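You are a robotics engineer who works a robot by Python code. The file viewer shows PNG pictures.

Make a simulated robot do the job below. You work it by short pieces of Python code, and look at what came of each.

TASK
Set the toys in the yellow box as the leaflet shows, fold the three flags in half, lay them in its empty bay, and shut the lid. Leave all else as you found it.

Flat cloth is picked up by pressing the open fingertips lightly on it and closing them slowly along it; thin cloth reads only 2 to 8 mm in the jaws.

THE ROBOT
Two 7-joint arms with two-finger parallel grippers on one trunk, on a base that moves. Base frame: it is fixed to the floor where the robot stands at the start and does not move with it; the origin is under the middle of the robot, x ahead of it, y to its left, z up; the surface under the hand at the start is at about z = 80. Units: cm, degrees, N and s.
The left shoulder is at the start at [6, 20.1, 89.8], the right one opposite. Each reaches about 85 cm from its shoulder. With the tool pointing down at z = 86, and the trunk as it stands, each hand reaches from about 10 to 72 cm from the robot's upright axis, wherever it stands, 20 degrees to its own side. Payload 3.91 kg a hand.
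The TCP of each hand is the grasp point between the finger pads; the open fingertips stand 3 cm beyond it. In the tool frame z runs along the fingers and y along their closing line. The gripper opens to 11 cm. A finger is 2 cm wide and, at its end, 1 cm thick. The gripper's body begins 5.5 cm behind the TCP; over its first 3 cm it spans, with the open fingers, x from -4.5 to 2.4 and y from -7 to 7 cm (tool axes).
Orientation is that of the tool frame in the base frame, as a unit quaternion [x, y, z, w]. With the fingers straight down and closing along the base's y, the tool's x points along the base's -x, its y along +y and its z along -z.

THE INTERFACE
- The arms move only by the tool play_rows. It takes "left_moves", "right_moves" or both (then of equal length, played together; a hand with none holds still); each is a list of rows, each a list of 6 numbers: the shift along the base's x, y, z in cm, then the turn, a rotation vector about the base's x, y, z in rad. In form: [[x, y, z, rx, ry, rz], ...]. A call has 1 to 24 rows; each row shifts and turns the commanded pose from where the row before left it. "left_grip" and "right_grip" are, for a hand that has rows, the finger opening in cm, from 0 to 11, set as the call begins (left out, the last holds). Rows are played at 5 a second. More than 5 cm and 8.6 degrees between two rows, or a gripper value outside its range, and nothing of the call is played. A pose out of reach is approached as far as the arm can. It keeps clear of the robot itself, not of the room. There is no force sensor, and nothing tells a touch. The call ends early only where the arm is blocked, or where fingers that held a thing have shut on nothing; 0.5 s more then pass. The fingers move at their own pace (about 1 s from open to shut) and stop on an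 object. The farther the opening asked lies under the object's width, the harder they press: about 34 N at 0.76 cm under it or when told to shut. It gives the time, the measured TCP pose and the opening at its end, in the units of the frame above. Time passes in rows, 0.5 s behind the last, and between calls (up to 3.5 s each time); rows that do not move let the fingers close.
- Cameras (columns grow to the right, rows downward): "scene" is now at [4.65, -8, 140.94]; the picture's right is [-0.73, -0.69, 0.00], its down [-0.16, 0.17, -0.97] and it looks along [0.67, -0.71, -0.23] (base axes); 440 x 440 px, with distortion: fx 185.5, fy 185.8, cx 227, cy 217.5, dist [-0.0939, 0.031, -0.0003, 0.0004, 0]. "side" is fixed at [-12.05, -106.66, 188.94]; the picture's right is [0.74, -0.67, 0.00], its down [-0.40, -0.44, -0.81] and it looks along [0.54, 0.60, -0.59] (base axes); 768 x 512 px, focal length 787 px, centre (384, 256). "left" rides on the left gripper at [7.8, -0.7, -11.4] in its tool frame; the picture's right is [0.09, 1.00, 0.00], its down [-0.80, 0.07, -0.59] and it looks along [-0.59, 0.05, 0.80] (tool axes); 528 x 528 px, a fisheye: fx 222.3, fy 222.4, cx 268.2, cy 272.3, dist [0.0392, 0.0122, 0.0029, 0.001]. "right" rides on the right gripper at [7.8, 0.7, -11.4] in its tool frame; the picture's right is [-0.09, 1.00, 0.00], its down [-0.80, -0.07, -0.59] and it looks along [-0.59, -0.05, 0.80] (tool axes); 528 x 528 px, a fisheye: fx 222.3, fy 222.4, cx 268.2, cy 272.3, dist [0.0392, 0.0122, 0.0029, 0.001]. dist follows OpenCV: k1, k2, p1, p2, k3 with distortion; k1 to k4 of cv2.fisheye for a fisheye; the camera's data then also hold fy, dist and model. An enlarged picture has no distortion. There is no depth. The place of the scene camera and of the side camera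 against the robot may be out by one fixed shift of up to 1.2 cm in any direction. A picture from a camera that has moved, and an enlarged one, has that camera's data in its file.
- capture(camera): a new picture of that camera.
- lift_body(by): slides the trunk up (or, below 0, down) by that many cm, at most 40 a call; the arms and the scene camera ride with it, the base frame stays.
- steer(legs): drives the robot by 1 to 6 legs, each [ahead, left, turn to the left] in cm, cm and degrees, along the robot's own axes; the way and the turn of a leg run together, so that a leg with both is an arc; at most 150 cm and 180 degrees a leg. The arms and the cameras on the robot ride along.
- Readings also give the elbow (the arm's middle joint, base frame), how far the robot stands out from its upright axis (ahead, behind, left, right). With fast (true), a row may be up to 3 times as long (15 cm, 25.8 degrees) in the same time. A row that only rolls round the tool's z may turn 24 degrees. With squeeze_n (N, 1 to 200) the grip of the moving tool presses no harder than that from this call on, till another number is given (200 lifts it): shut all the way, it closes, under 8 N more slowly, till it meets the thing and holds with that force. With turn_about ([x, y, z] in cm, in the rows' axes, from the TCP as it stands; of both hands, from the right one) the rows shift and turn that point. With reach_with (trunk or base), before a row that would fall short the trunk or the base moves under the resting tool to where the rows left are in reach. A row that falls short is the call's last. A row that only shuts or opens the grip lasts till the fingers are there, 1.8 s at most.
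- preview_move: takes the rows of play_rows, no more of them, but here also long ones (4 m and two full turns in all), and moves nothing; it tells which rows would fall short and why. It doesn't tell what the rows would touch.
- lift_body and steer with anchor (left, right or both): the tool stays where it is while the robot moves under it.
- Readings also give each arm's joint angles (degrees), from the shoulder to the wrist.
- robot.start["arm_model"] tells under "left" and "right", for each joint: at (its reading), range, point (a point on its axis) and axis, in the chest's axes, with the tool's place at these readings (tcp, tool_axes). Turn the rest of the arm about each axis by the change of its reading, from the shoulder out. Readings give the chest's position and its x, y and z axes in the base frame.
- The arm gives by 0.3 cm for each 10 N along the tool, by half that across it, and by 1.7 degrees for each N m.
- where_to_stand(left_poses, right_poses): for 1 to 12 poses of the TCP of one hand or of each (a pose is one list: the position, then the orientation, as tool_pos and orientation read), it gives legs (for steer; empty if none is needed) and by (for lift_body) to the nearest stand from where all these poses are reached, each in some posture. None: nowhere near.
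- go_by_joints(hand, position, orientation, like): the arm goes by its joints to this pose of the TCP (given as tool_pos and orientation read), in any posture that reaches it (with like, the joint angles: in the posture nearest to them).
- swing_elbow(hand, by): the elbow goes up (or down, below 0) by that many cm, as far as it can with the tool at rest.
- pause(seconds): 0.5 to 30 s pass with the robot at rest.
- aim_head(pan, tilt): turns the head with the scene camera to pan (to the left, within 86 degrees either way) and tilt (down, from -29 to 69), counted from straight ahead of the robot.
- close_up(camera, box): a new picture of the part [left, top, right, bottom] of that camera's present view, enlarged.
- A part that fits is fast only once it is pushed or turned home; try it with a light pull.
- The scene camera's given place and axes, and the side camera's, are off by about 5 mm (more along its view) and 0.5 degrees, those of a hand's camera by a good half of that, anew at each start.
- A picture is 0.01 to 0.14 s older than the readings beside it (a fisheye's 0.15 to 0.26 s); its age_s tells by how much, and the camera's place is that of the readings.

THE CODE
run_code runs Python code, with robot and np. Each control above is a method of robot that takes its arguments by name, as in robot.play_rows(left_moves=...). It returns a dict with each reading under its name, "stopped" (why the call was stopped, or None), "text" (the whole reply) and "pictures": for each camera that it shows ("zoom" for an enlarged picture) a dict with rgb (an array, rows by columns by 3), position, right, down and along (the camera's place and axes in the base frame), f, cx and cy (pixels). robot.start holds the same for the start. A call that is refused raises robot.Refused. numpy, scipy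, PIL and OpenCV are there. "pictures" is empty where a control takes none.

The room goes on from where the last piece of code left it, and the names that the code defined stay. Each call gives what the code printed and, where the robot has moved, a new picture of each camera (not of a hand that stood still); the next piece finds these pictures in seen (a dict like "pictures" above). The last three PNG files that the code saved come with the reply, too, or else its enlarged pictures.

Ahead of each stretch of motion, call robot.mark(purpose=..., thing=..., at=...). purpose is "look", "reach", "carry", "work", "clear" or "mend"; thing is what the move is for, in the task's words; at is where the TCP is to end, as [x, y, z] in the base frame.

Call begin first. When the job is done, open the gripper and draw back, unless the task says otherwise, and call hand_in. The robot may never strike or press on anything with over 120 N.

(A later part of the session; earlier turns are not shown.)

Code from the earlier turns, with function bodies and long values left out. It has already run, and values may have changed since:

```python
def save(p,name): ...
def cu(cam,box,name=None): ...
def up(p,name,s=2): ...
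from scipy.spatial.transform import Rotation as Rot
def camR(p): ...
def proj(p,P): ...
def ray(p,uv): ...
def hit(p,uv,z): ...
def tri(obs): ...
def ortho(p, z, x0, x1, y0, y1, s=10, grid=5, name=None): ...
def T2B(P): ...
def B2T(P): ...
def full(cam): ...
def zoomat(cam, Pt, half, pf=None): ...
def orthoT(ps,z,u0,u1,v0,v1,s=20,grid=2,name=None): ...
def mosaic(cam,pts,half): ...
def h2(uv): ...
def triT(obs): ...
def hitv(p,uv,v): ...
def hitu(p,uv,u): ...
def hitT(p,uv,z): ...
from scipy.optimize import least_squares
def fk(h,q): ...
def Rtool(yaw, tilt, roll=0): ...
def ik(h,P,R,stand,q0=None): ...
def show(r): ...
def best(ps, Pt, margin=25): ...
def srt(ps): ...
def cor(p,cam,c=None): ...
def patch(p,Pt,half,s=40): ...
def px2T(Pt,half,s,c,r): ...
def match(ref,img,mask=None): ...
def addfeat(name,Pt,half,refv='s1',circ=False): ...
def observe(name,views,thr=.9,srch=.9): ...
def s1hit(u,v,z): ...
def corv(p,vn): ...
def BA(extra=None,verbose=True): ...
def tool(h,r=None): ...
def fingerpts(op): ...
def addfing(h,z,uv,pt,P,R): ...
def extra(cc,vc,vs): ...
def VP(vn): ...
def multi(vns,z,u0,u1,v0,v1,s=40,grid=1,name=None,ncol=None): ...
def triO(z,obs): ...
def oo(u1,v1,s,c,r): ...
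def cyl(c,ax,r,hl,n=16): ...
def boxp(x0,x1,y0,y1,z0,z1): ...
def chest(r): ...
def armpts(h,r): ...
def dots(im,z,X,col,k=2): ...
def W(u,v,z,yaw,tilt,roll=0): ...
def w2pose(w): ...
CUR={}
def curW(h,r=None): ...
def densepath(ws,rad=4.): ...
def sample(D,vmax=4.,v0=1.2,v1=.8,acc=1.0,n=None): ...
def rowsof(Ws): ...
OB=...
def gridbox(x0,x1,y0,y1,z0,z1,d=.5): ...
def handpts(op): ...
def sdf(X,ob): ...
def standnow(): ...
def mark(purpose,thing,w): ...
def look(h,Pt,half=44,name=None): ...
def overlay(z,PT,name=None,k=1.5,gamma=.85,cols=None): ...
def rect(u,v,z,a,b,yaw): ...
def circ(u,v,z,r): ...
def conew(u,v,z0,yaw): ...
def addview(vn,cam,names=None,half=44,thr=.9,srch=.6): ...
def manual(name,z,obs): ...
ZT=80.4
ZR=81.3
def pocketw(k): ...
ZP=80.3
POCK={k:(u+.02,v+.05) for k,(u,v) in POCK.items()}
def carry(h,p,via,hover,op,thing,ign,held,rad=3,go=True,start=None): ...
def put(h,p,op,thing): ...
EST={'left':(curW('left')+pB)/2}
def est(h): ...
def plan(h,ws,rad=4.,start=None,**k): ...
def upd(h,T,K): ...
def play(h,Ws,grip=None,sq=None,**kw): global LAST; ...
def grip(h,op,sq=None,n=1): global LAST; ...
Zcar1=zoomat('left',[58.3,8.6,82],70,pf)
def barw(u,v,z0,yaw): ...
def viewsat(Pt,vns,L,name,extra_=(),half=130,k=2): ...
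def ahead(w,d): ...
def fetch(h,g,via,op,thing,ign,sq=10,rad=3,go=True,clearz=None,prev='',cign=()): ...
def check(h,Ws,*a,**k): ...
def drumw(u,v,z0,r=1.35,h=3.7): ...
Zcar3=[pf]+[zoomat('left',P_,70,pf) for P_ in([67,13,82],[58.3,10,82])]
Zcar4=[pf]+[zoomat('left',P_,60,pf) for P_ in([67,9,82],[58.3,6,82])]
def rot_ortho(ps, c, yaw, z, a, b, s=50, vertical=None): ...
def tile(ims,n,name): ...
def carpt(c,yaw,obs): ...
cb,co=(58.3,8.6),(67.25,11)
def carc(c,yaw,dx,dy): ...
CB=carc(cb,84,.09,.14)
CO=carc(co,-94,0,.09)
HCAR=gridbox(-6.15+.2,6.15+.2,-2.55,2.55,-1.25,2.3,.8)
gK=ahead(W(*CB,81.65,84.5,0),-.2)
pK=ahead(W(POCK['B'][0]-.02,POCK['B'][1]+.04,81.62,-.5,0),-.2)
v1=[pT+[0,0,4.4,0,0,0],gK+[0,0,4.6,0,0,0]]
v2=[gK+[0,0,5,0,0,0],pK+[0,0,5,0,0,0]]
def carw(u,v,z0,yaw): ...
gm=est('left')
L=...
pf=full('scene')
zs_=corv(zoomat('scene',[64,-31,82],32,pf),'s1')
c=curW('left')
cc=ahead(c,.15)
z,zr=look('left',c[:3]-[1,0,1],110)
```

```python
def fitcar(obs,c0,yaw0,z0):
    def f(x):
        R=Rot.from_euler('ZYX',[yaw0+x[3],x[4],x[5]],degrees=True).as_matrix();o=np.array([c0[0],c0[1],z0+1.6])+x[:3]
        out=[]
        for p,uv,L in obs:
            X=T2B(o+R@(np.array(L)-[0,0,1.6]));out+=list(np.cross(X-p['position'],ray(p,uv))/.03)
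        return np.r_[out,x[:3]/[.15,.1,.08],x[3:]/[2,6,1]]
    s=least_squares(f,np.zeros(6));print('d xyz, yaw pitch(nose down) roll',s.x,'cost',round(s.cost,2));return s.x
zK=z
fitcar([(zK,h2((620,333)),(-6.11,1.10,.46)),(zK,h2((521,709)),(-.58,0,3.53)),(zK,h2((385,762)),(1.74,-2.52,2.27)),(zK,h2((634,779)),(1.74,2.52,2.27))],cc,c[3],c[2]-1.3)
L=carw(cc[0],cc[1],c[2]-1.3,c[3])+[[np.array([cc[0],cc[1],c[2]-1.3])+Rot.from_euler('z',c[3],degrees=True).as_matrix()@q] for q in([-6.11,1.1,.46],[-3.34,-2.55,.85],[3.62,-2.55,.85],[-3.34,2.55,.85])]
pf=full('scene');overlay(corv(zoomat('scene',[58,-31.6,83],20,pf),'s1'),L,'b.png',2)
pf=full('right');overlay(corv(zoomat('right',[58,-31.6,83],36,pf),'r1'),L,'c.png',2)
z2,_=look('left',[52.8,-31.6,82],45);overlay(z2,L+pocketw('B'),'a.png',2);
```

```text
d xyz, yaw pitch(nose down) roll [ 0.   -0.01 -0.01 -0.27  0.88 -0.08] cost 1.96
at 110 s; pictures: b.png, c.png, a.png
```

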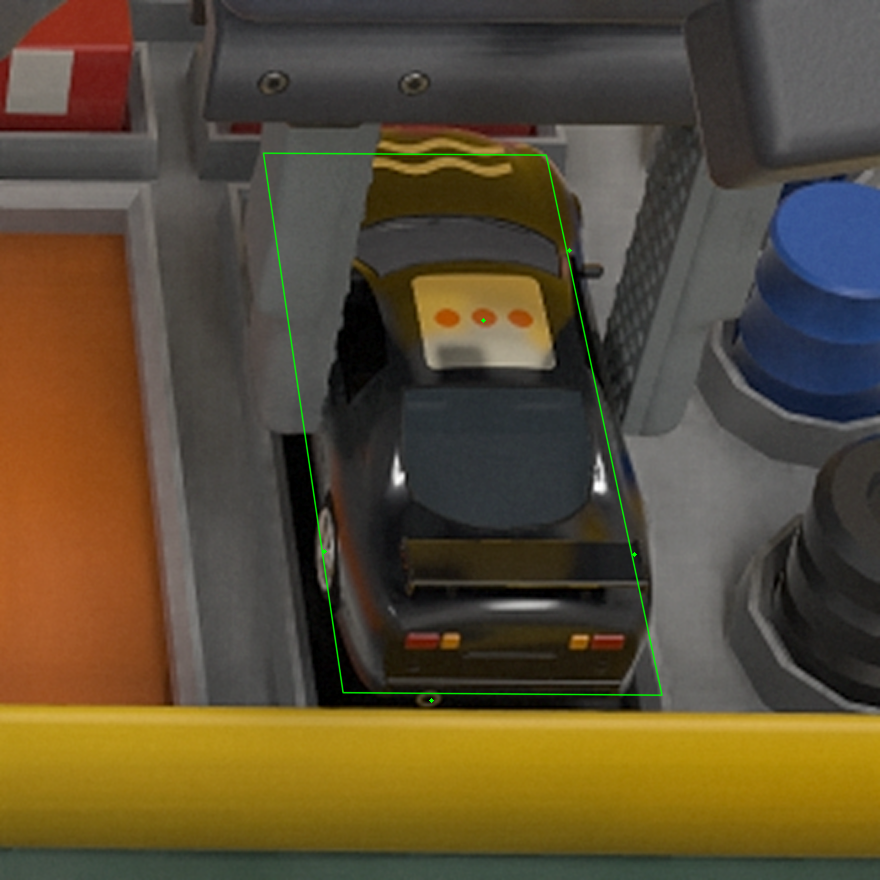

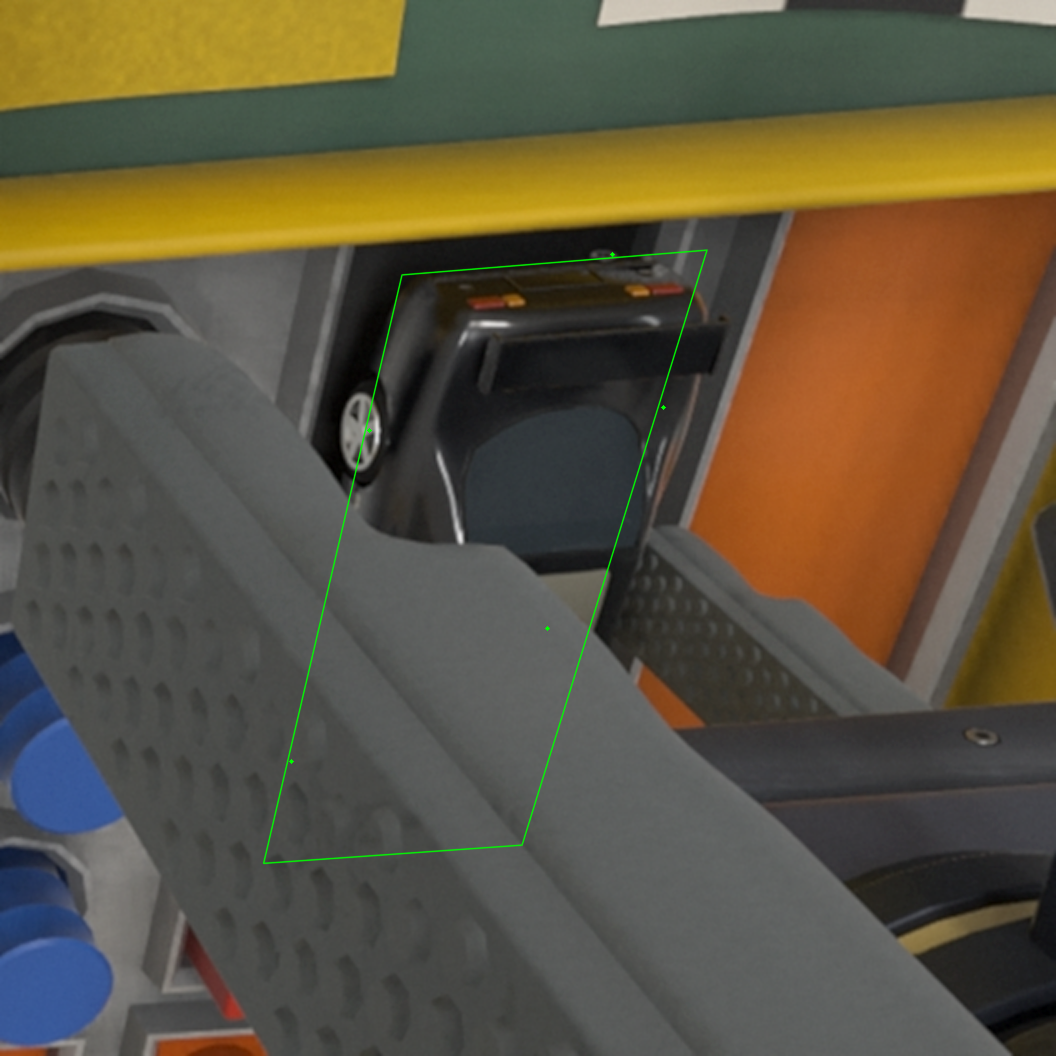

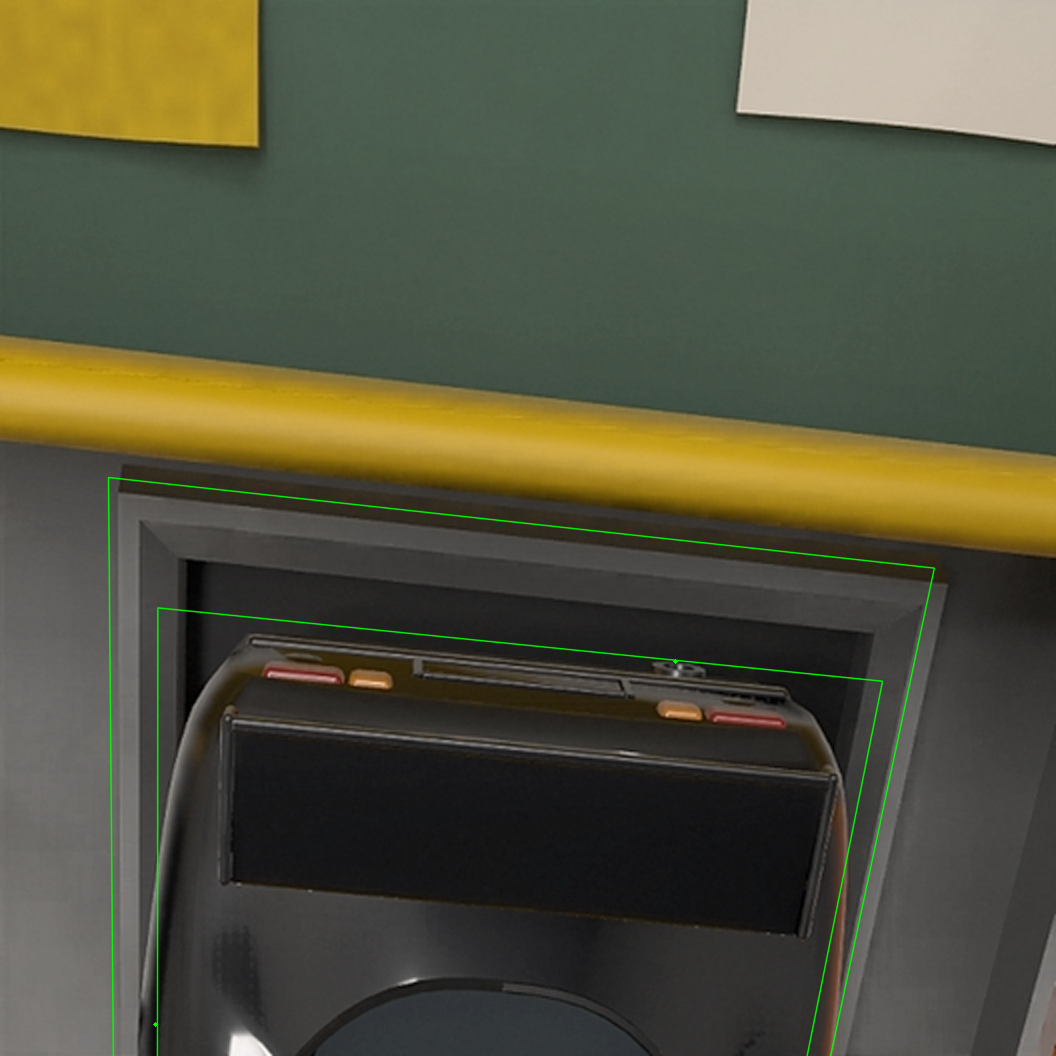

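```python
pK=W(58.8,-31.56,81.66,-.45,0)
put('left',pK,5.8,'black car')
z,zr=look('left',pK[:3]-[1,0,1],110)
overlay(z,carw(*POCK['B'],ZP,-.5)+pocketw('B'),'a.png',1.5);
OB['B']=((*POCK['B'],82.05),(6.15,2.5,1.8),-.5)
gO=ahead(W(*CO,81.7,-93.85,0),-.3);pO=ahead(W(POCK['O'][0]+.04,POCK['O'][1]+.06,81.66,-.5,0),-.3)
v1=[pK+[0,0,4.2,0,0,0],W(60,-8,85.6,-70,0),ahead(gO,10.5)+[-1.5,0,1.2,0,0,0],ahead(gO,5)+[0,0,.6,0,0,0]]
v2=[gO+[0,0,1.2,0,0,0],W(61.5,7,83.2,-90,0),W(59.5,-8,86.6,-50,0),pO+[0,0,5,0,0,0]]
def wristcheck(Ws):
    t=np.linspace(0,len(Ws)-1,(len(Ws)-1)*4+1);Ws=np.stack([np.interp(t,np.arange(len(Ws)),Ws[:,j]) for j in range(6)],1)
    Wr=np.array([w[:3]-23.5*Rtool(*w[3:6])[:,2] for w in Ws]);print('wrist centre to shelf',sdf(Wr,OB['shelf']).min(),'top',Wr[sdf(Wr,OB['shelf']).argmin()])
fetch('left',gO,v1,7.4,'orange car',('shelf','leaflet'),go=False,rad=[2,5,3,3],clearz=84.5);wristcheck(plan('left',v1+[gO],rad=[2,5,3,3]))
carry('left',pO,v2,1.6,4.9,'orange car',('carO','shelf'),HCAR,go=False,start=gO,rad=[1,4,5,2]);wristcheck(plan('left',v2+[pO],start=gO,rad=[1,4,5,2]))
print(robot.preview_move(left_moves=rowsof(np.array([est('left')]+v1+[gO]+v2+[pO])))['text'])
```

```text
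left at [ 58.78 -31.58  81.7   -0.24   0.09   0.14] err [-0.02 -0.02  0.04  0.21  0.09  0.14] open 4.9 q [-40.8, 66.2, -3.6, 44.7, -12.4, 82.0, 41.5] elbow [ 35.49 -10.85 109.6 ] t 110.9
left opening 5.8 None at [ 58.9  -31.56  81.57  -0.24   0.09   0.14]
rows 6 ik err 0.0 q [-41.  65.  -3.  40. -13.  88.  38.] {'rims': (0.34, 0), 'B': (0.17, 4)}
rows 54 ik err 0.0 q [  7.  47.  10.  54. -28.  80. -89.] {'carO': (0.53, 44)}
wrist centre to shelf 5.4136351071439295 top [ 66.54   5.05 105.93]
rows 54 ik err 0.0 q [-36.  56.  -5.  59. -13.  78.  37.] {'Htable': (0.51, 0), 'Htray': (0.01, 0), 'leaflet': (0.96, 3), 'wallL': (0.73, 54), 'Hrims': (0.72, 54)}
wrist centre to shelf 4.914204815621288 top [ 66.69  10.8  106.43]
every row is in reach
at 112 s; pictures: scene, left, side, a.png
```

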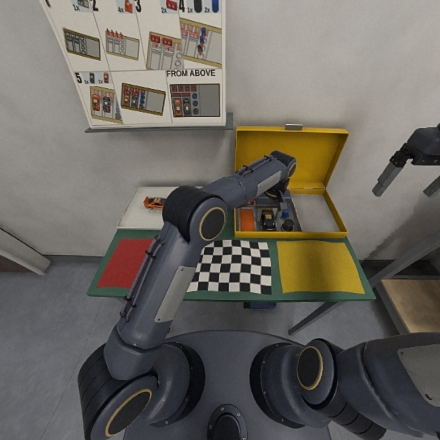

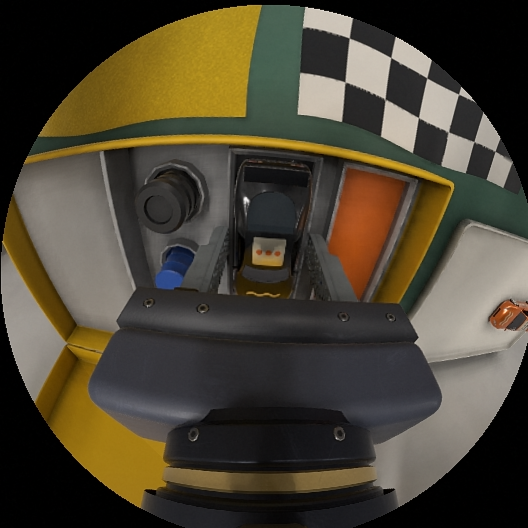

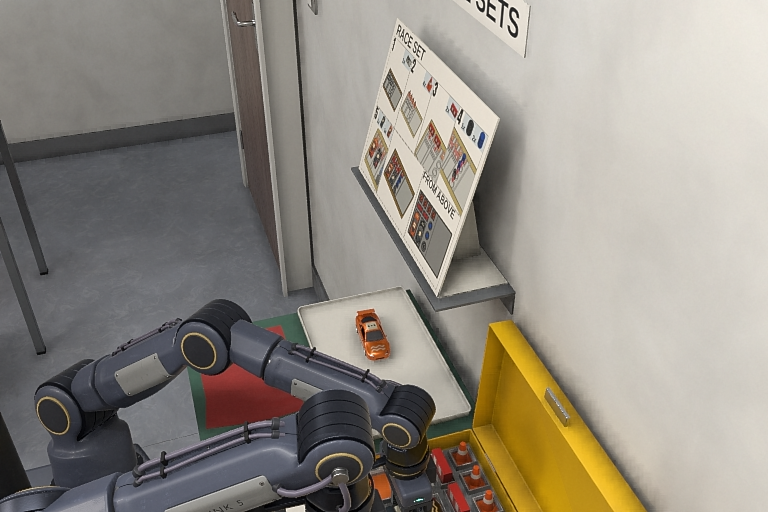

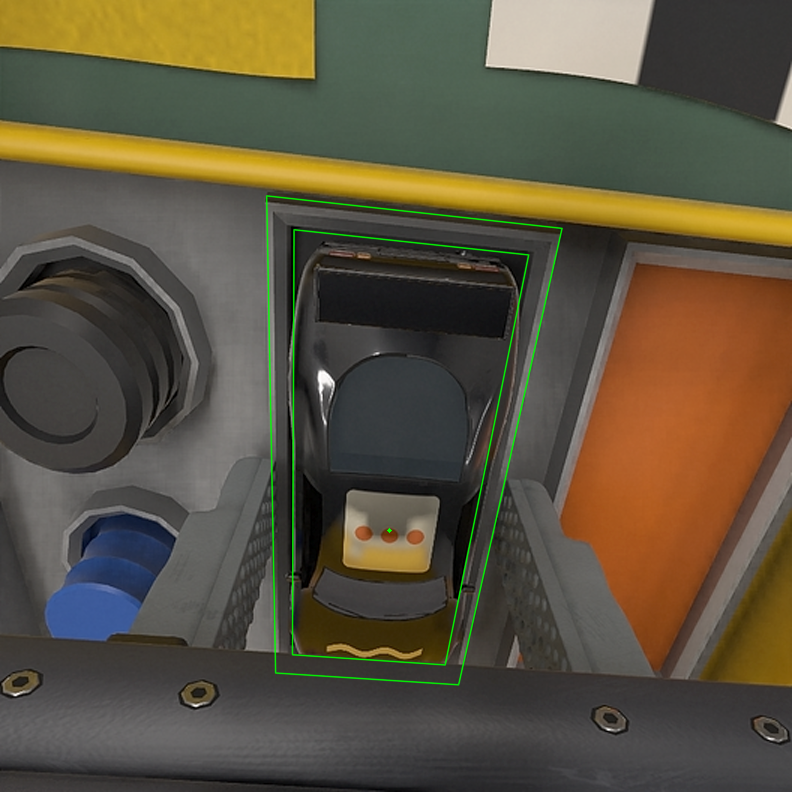

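```python
def carL(u,v,z0,yaw): return carw(u,v,z0,yaw)+[[np.array([u,v,z0])+Rot.from_euler('z',yaw,degrees=True).as_matrix()@q] for q in([-6.11,1.1,.46],[-3.34,-2.55,.85],[3.62,-2.55,.85],[-3.34,2.55,.85],[1.74,-2.52,2.27],[1.74,2.52,2.27])]
L=carL(*POCK['B'],ZP,-.5)
pf=full('scene');zs_=corv(zoomat('scene',[58,-31.6,82],20,pf),'s1');overlay(zs_,L,'b.png',2)
pf=full('right');zr_=corv(zoomat('right',[58,-31.6,82],36,pf),'r1');overlay(zr_,L,'c.png',2)
z2,_=look('left',[57,-31.6,82],80);overlay(z2,L+pocketw('B'),'a.png',2);
```

```text
at 112 s; pictures: b.png, c.png, a.png
```

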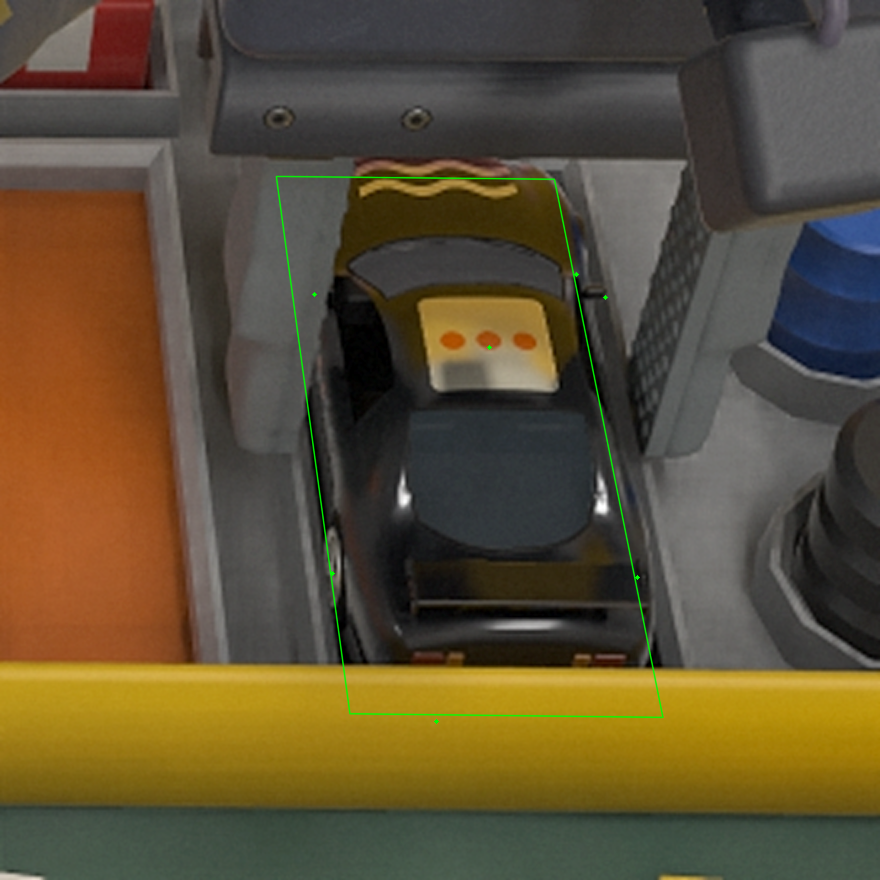

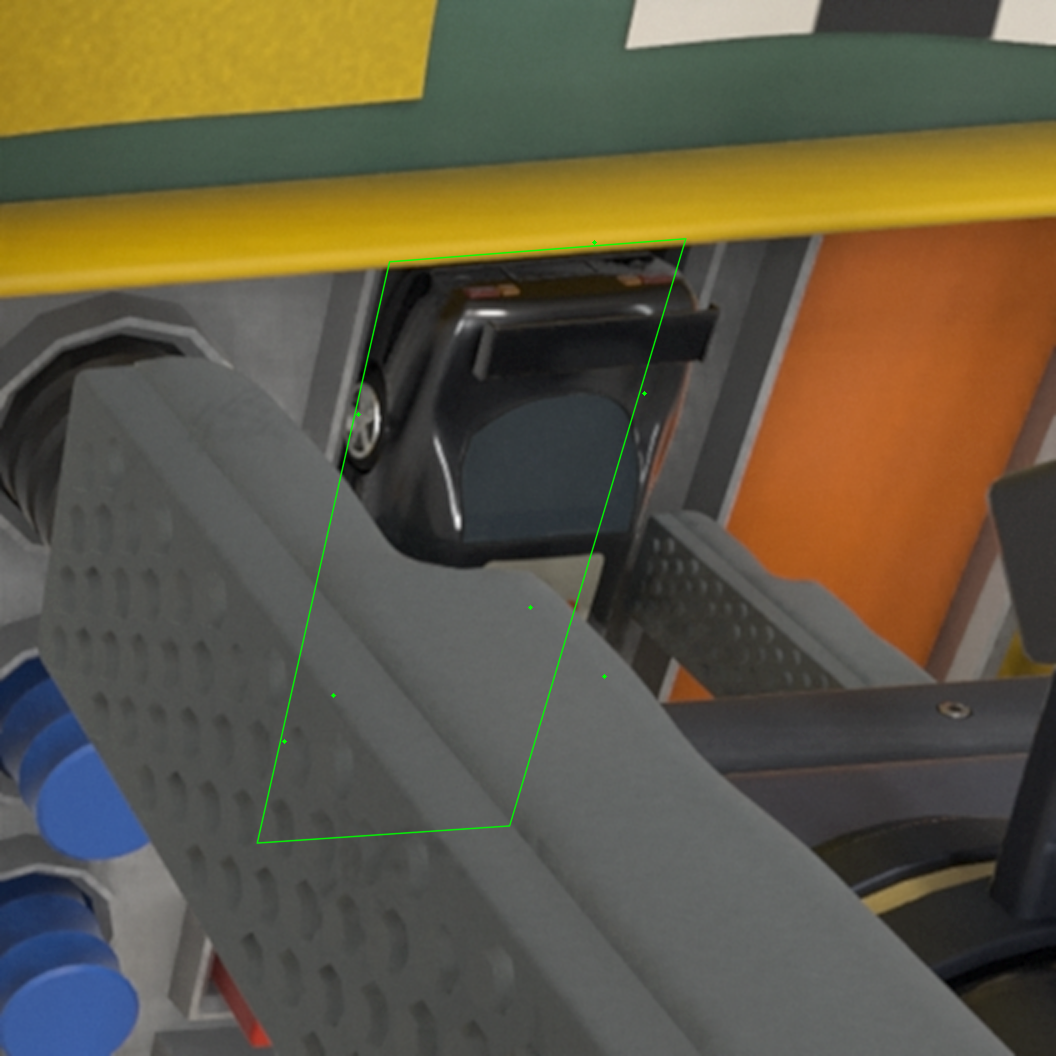

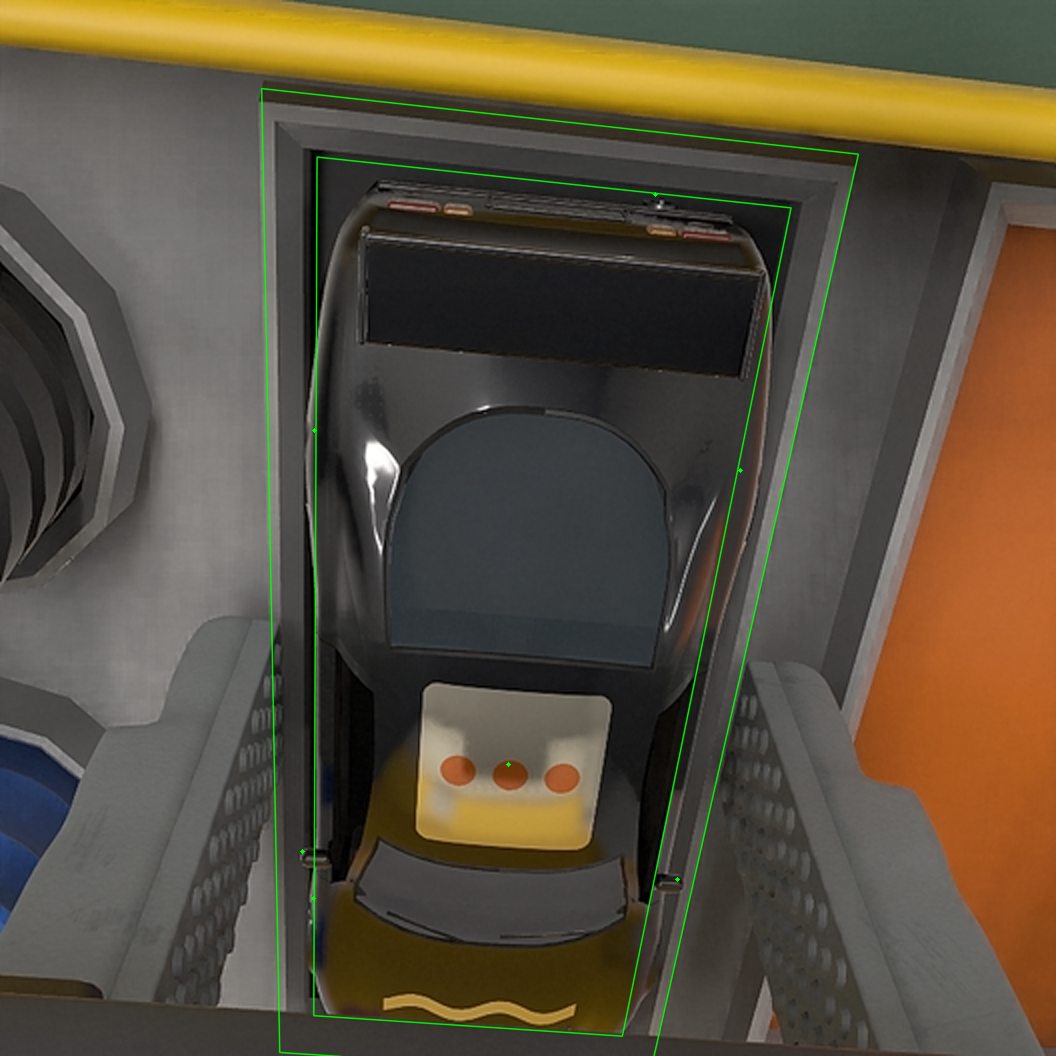

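```python
fetch('left',gO,v1,7.4,'orange car',('shelf','leaflet'),rad=[2,5,3,3],clearz=84.5,prev='black car',sq=15)
gm=est('left');print(gm)
z,zr=look('left',[*CO,82],100)
overlay(z,carw(*CO,ZT,-93.85),'a.png',2);
```

```text
rows 6 ik err 0.0 q [-41.  65.  -3.  40. -13.  88.  38.] {'rims': (0.34, 0), 'B': (0.17, 4)}
rows 54 ik err 0.0 q [  7.  47.  10.  54. -28.  80. -89.] {'carO': (0.53, 44)}
left at [ 58.88 -30.89  85.52  -2.47   0.05  -0.22] err [ 0.04  0.01  0.03 -0.08  0.05 -0.23] open 5.8 q [-40.8, 64.3, -3.1, 41.0, -12.5, 87.4, 38.4] elbow [ 35.12 -10.25 110.4 ] t 112.7
left at [ 67.34  11.27  81.69 -93.93  -0.08  -0.35] err [-0.02 -0.03 -0.01 -0.08 -0.08 -0.35] open 7.38 q [7.1, 47.2, 11.2, 54.1, -28.7, 81.0, -88.5] elbow [ 36.56  14.22 110.3 ] t 117.3
left opening 4.9 None at [ 67.36  11.24  81.72 -93.93  -0.08  -0.35]
[ 67.36  11.27  81.7  -93.9   -0.05  -0.22]
at 119 s; pictures: scene, left, side, a.png
```

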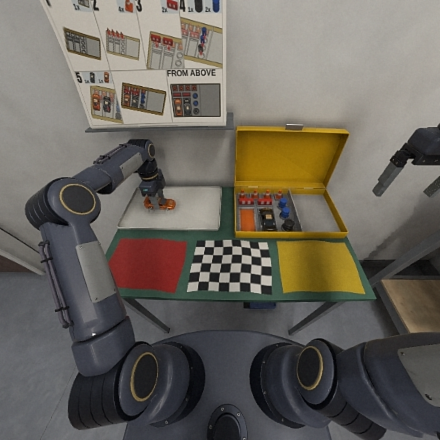

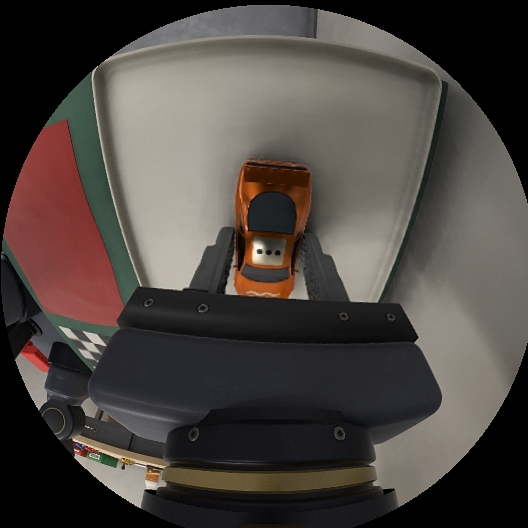

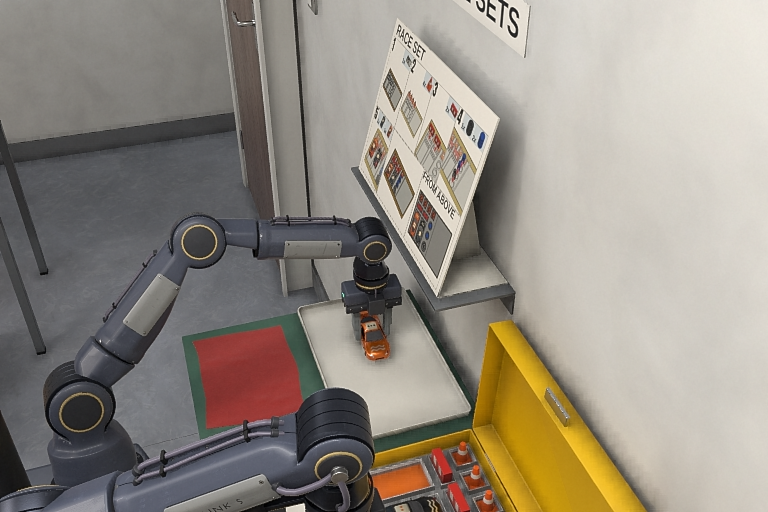

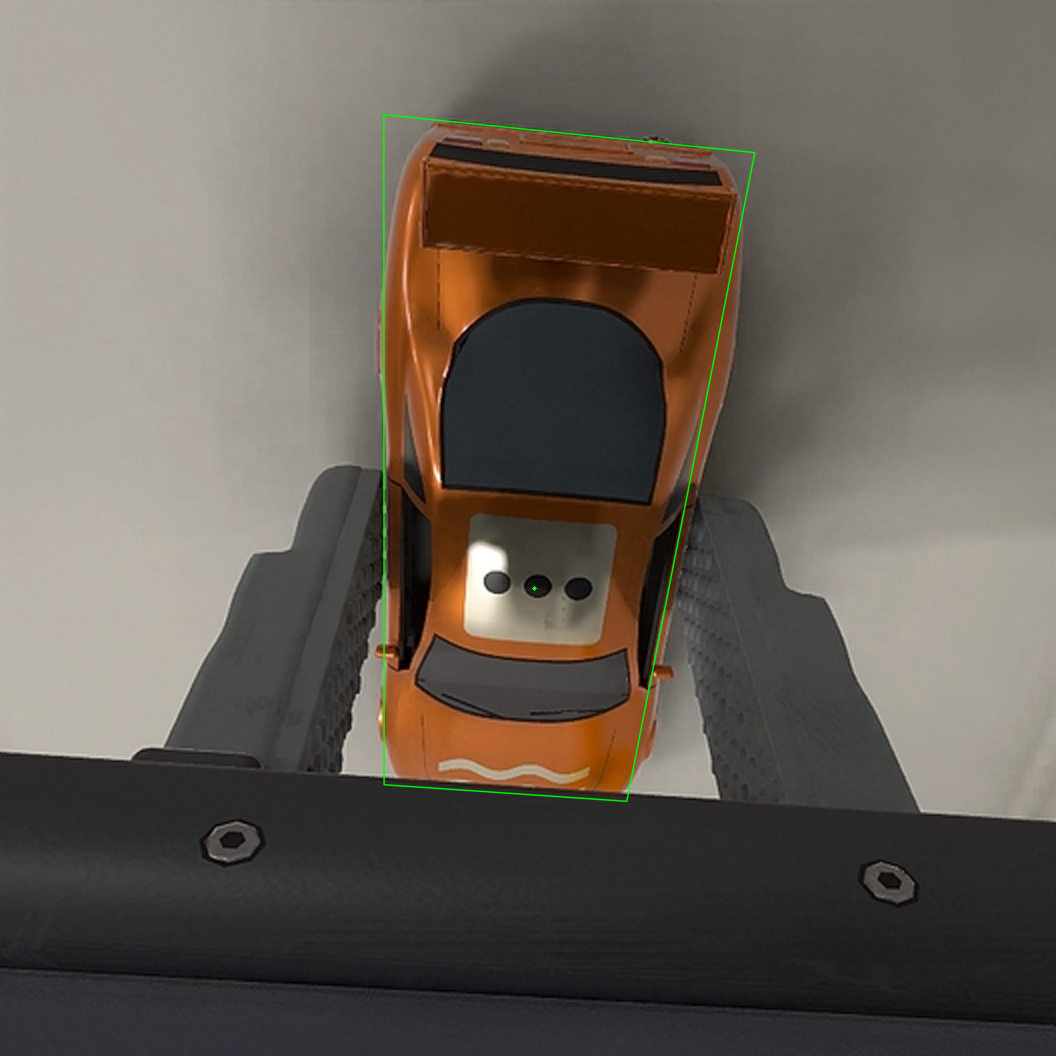

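```python
pO=W(POCK['O'][0]+.06-.23,POCK['O'][1]+.06,81.66,-.5,0)
carry('left',pO,v2,1.6,4.9,'orange car',('carO','shelf'),HCAR,rad=[1,4,5,2])
del OB['carO']
c=curW('left');cc=ahead(c,.23)
z,zr=look('left',c[:3]-[1.5,0,1],90)
overlay(z,carL(cc[0],cc[1],c[2]-1.3,c[3])+pocketw('O'),'a.png',2);print(est('left'))
```

```text
rows 54 ik err 0.0 q [-35.  56.  -3.  58. -15.  78.  38.] {'Htable': (0.51, 0), 'Htray': (0.01, 0), 'leaflet': (0.96, 3), 'wallL': (0.73, 54), 'Hrims': (0.72, 54)}
left at [ 58.88 -23.97  83.31  -0.47  -0.     0.  ] err [ 0.02  0.01  0.05  0.03 -0.    0.  ] open 4.9 q [-35.5, 55.2, -3.0, 58.7, -14.5, 77.8, 37.4] elbow [ 34.65  -5.11 113.5 ] t 123.8
[ 58.87 -23.98  83.28  -0.49   0.     0.  ]
at 124 s; pictures: scene, left, side, a.png
```

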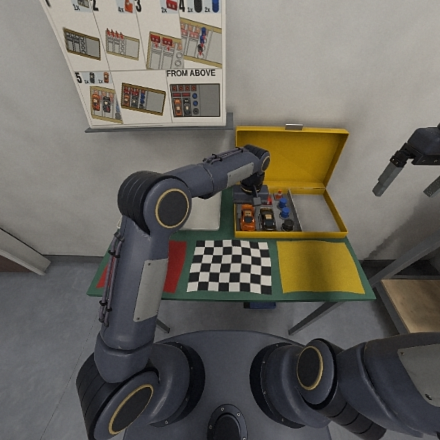

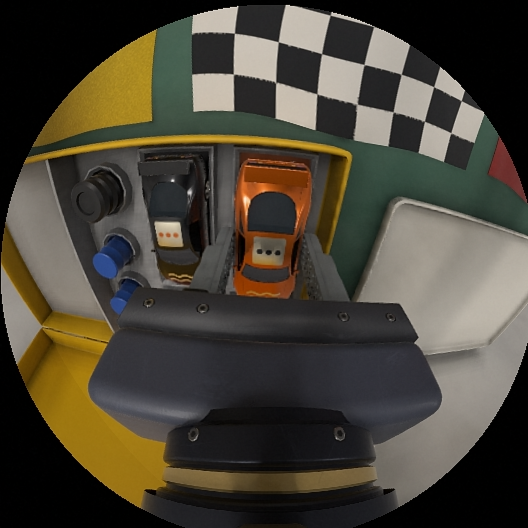

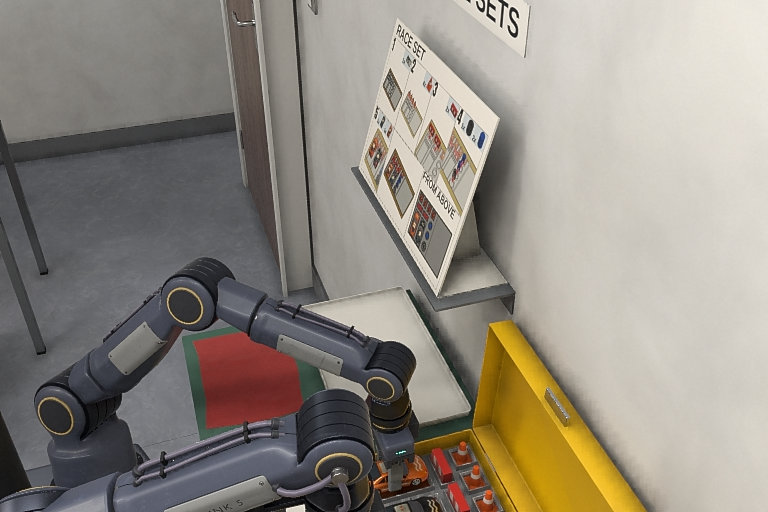

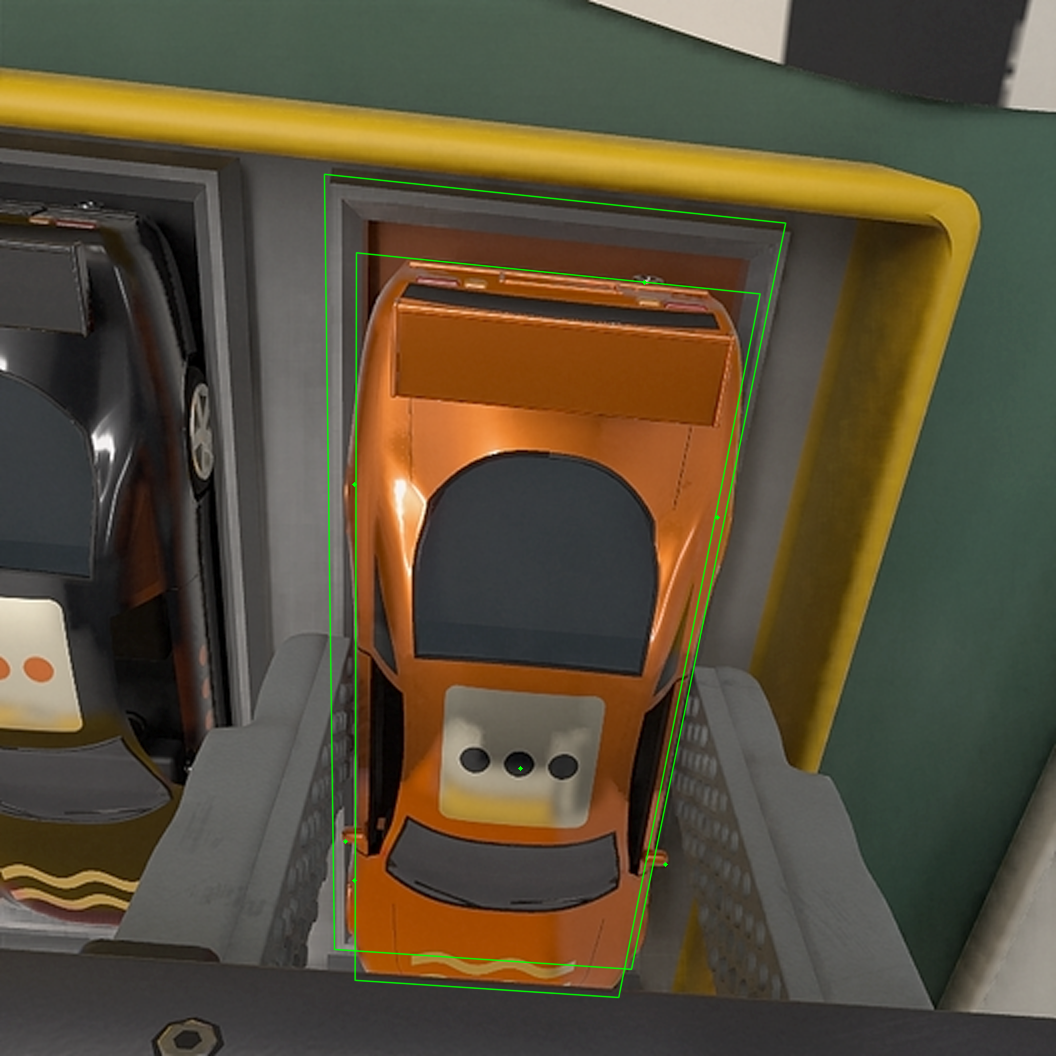

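```python
pO=W(58.86,-23.99,81.66,-.5,0)
put('left',pO,5.6,'orange car')
z,zr=look('left',pO[:3]-[1.5,0,1],90)
overlay(z,carL(*POCK['O'],ZP,-.5)+pocketw('O'),'a.png',1.5);
OB['O']=((*POCK['O'],82.05),(6.15,2.5,1.8),-.5)
M_r2=mosaic('right',[[u,v,80] for u in (35,45,56,66) for v in(-36,-46,-56)],44)
orthoT([corv(p,'r1') for p in srt(M_r2)],80.1,28,78,-64,-28,25,2,'b.png');
```

```text
left at [ 58.85 -23.98  81.72  -0.6   -0.     0.  ] err [-0.01  0.01  0.06 -0.1  -0.    0.  ] open 4.9 q [-35.2, 55.8, -3.1, 60.4, -14.6, 75.3, 37.6] elbow [ 34.91  -5.22 113.2 ] t 124.4
left opening 5.58 None at [ 58.84 -23.95  81.61  -0.6   -0.11  -0.02]
at 125 s; pictures: scene, left, side, a.png, b.png
```

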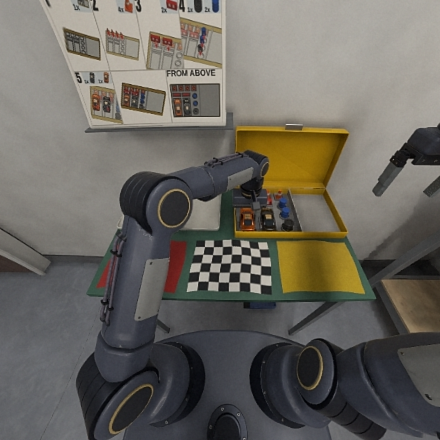

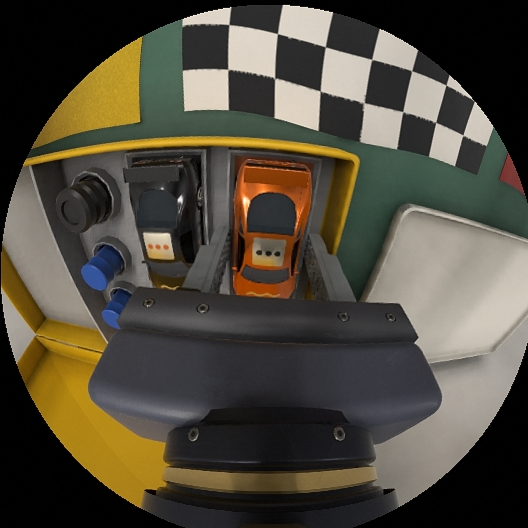

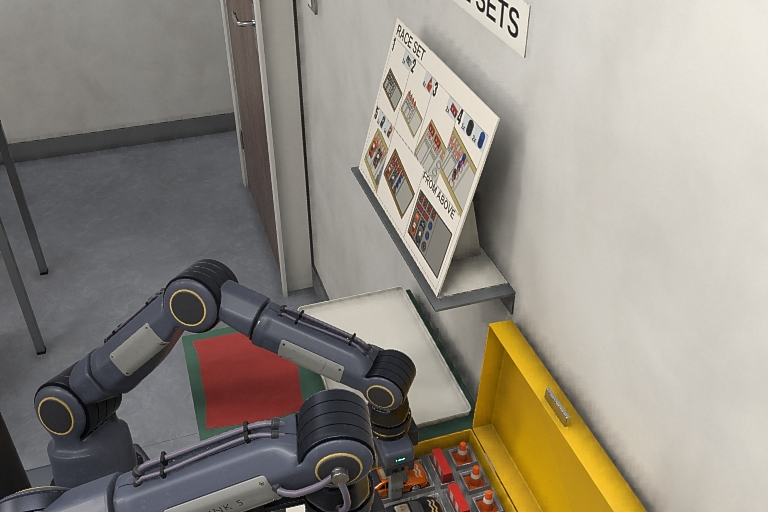

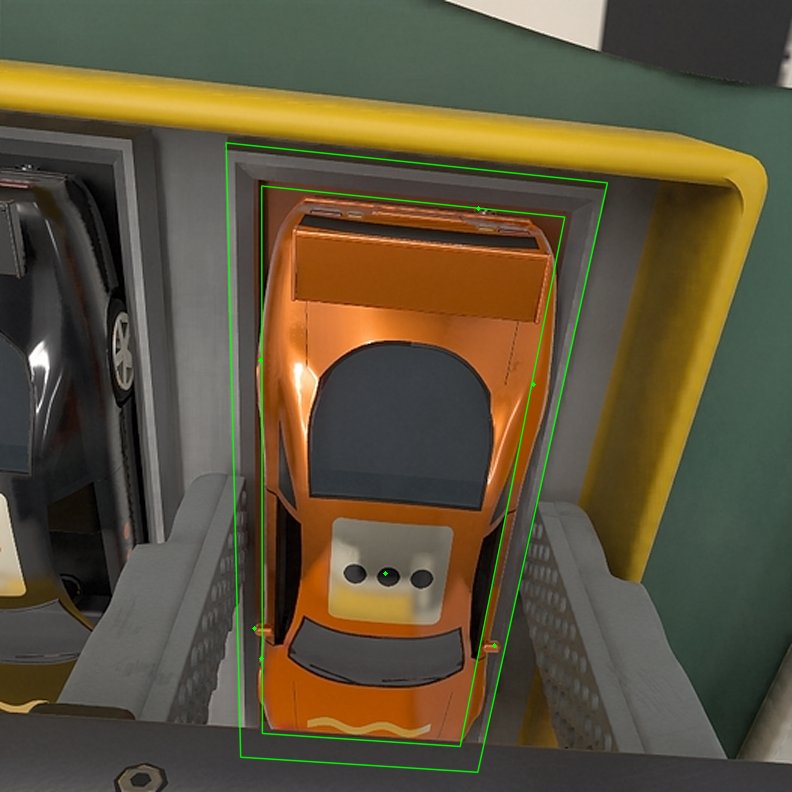

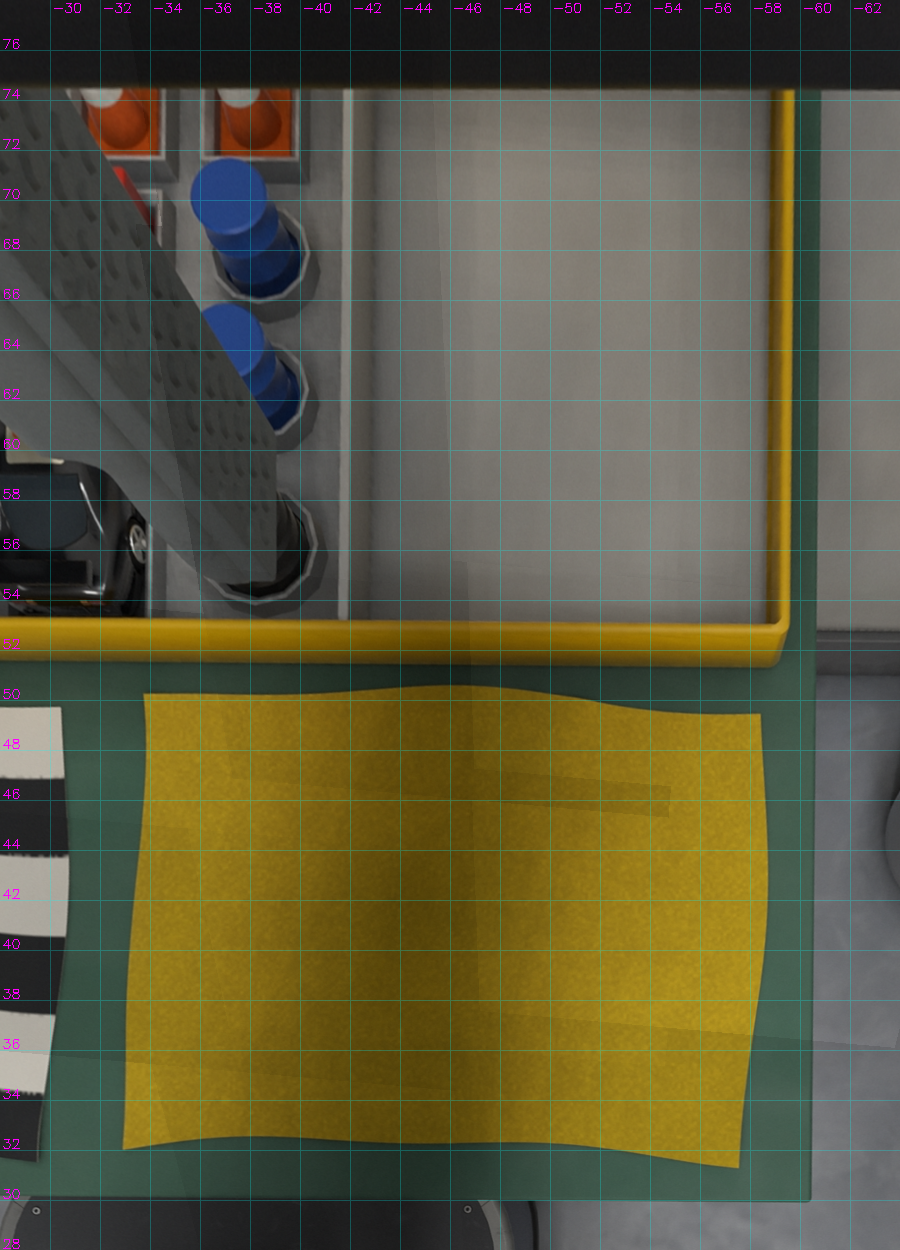

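```python
EST.pop('right',None);CUR.pop('right',None)
def prev2(LA,RB,shift=(0,0)):
    s=np.array([shift[0],shift[1],0,0,0,0.])
    a=np.array([est('left')]+[w-s for w in LA]);b=np.array([est('right')]+[w-s for w in RB])
    return robot.preview_move(left_moves=rowsof(a),right_moves=rowsof(b))['text']
def pairW(v,z=80,tA=22,tB=0,roll=0,uA=34.3,uB=48.5): return W(uA,v,z,0,tA,roll),W(uB,v,z,0,tB,roll)
def seqs(v,tA=22,tB=0):
    A0,B0=pairW(v,90,tA,tB);A1,B1=pairW(v,80,tA,tB);A2,B2=pairW(v,96,tA,tB)
    return [A0+[4,15,0,0,0,0],A0,A1,A2],[B0+[0,-15,5,0,0,0],B0,B1,B2]
print('collide test',prev2([W(45,-17,90,0,0)],[W(48,-17,90,0,0)]))
for name,v,sh in(('checker',-17.5,(0,0)),('checker',-17.5,(-8,0)),('checker',-17.5,(0,-18)),('checker',-17.5,(-6,-18)),('red',10.3,(0,0)),('red',10.3,(-4,10)),('yellow',-45.7,(0,0)),('yellow',-45.7,(0,-20)),('yellow',-45.7,(-8,-20))):
    print(name,sh,prev2(*seqs(v),sh))
```

```text
collide test left hand would fall short: row 1 (row 1: the arm would meet the other arm; short by 6.4 cm and 0.0 degrees; another posture of the arm reaches the last pose; with reach_with the robot looks for a place from which the rows are in reach)
right hand would fall short: row 1 (row 1: the arm would meet the other arm; short by 14.2 cm and 0.0 degrees; the last pose is in reach with the trunk moved by 15.0 cm; with reach_with the robot looks for a place from which the rows are in reach)
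checker (0, 0) every row is in reach
checker (-8, 0) every row is in reach
checker (0, -18) every row is in reach
checker (-6, -18) every row is in reach
red (0, 0) right hand would fall short: row 4 (row 4: joint 4 at its end (1 is at the shoulder); short by 3.8 cm and 0.0 degrees; the last pose is in reach with the trunk moved by 20.0 cm; with reach_with the robot looks for a place from which the rows are in reach)
red (-4, 10) every row is in reach
yellow (0, 0) left hand would fall short: row 2, 4 (row 2: the arm would meet the other arm; short by 1.6 cm and 0.0 degrees; another posture of the arm reaches the last pose; with reach_with the robot looks for a place from which the rows are in reach)
right hand would fall short: row 2, 3 (row 2: the arm would meet the other arm; short by 0.9 cm and 0.0 degrees; another posture of the arm reaches the last pose; with reach_with the robot looks for a place from which the rows are in reach)
yellow (0, -20) every row is in reach
yellow (-8, -20) every row is in reach
at 125 s; pictures: scene, side
```

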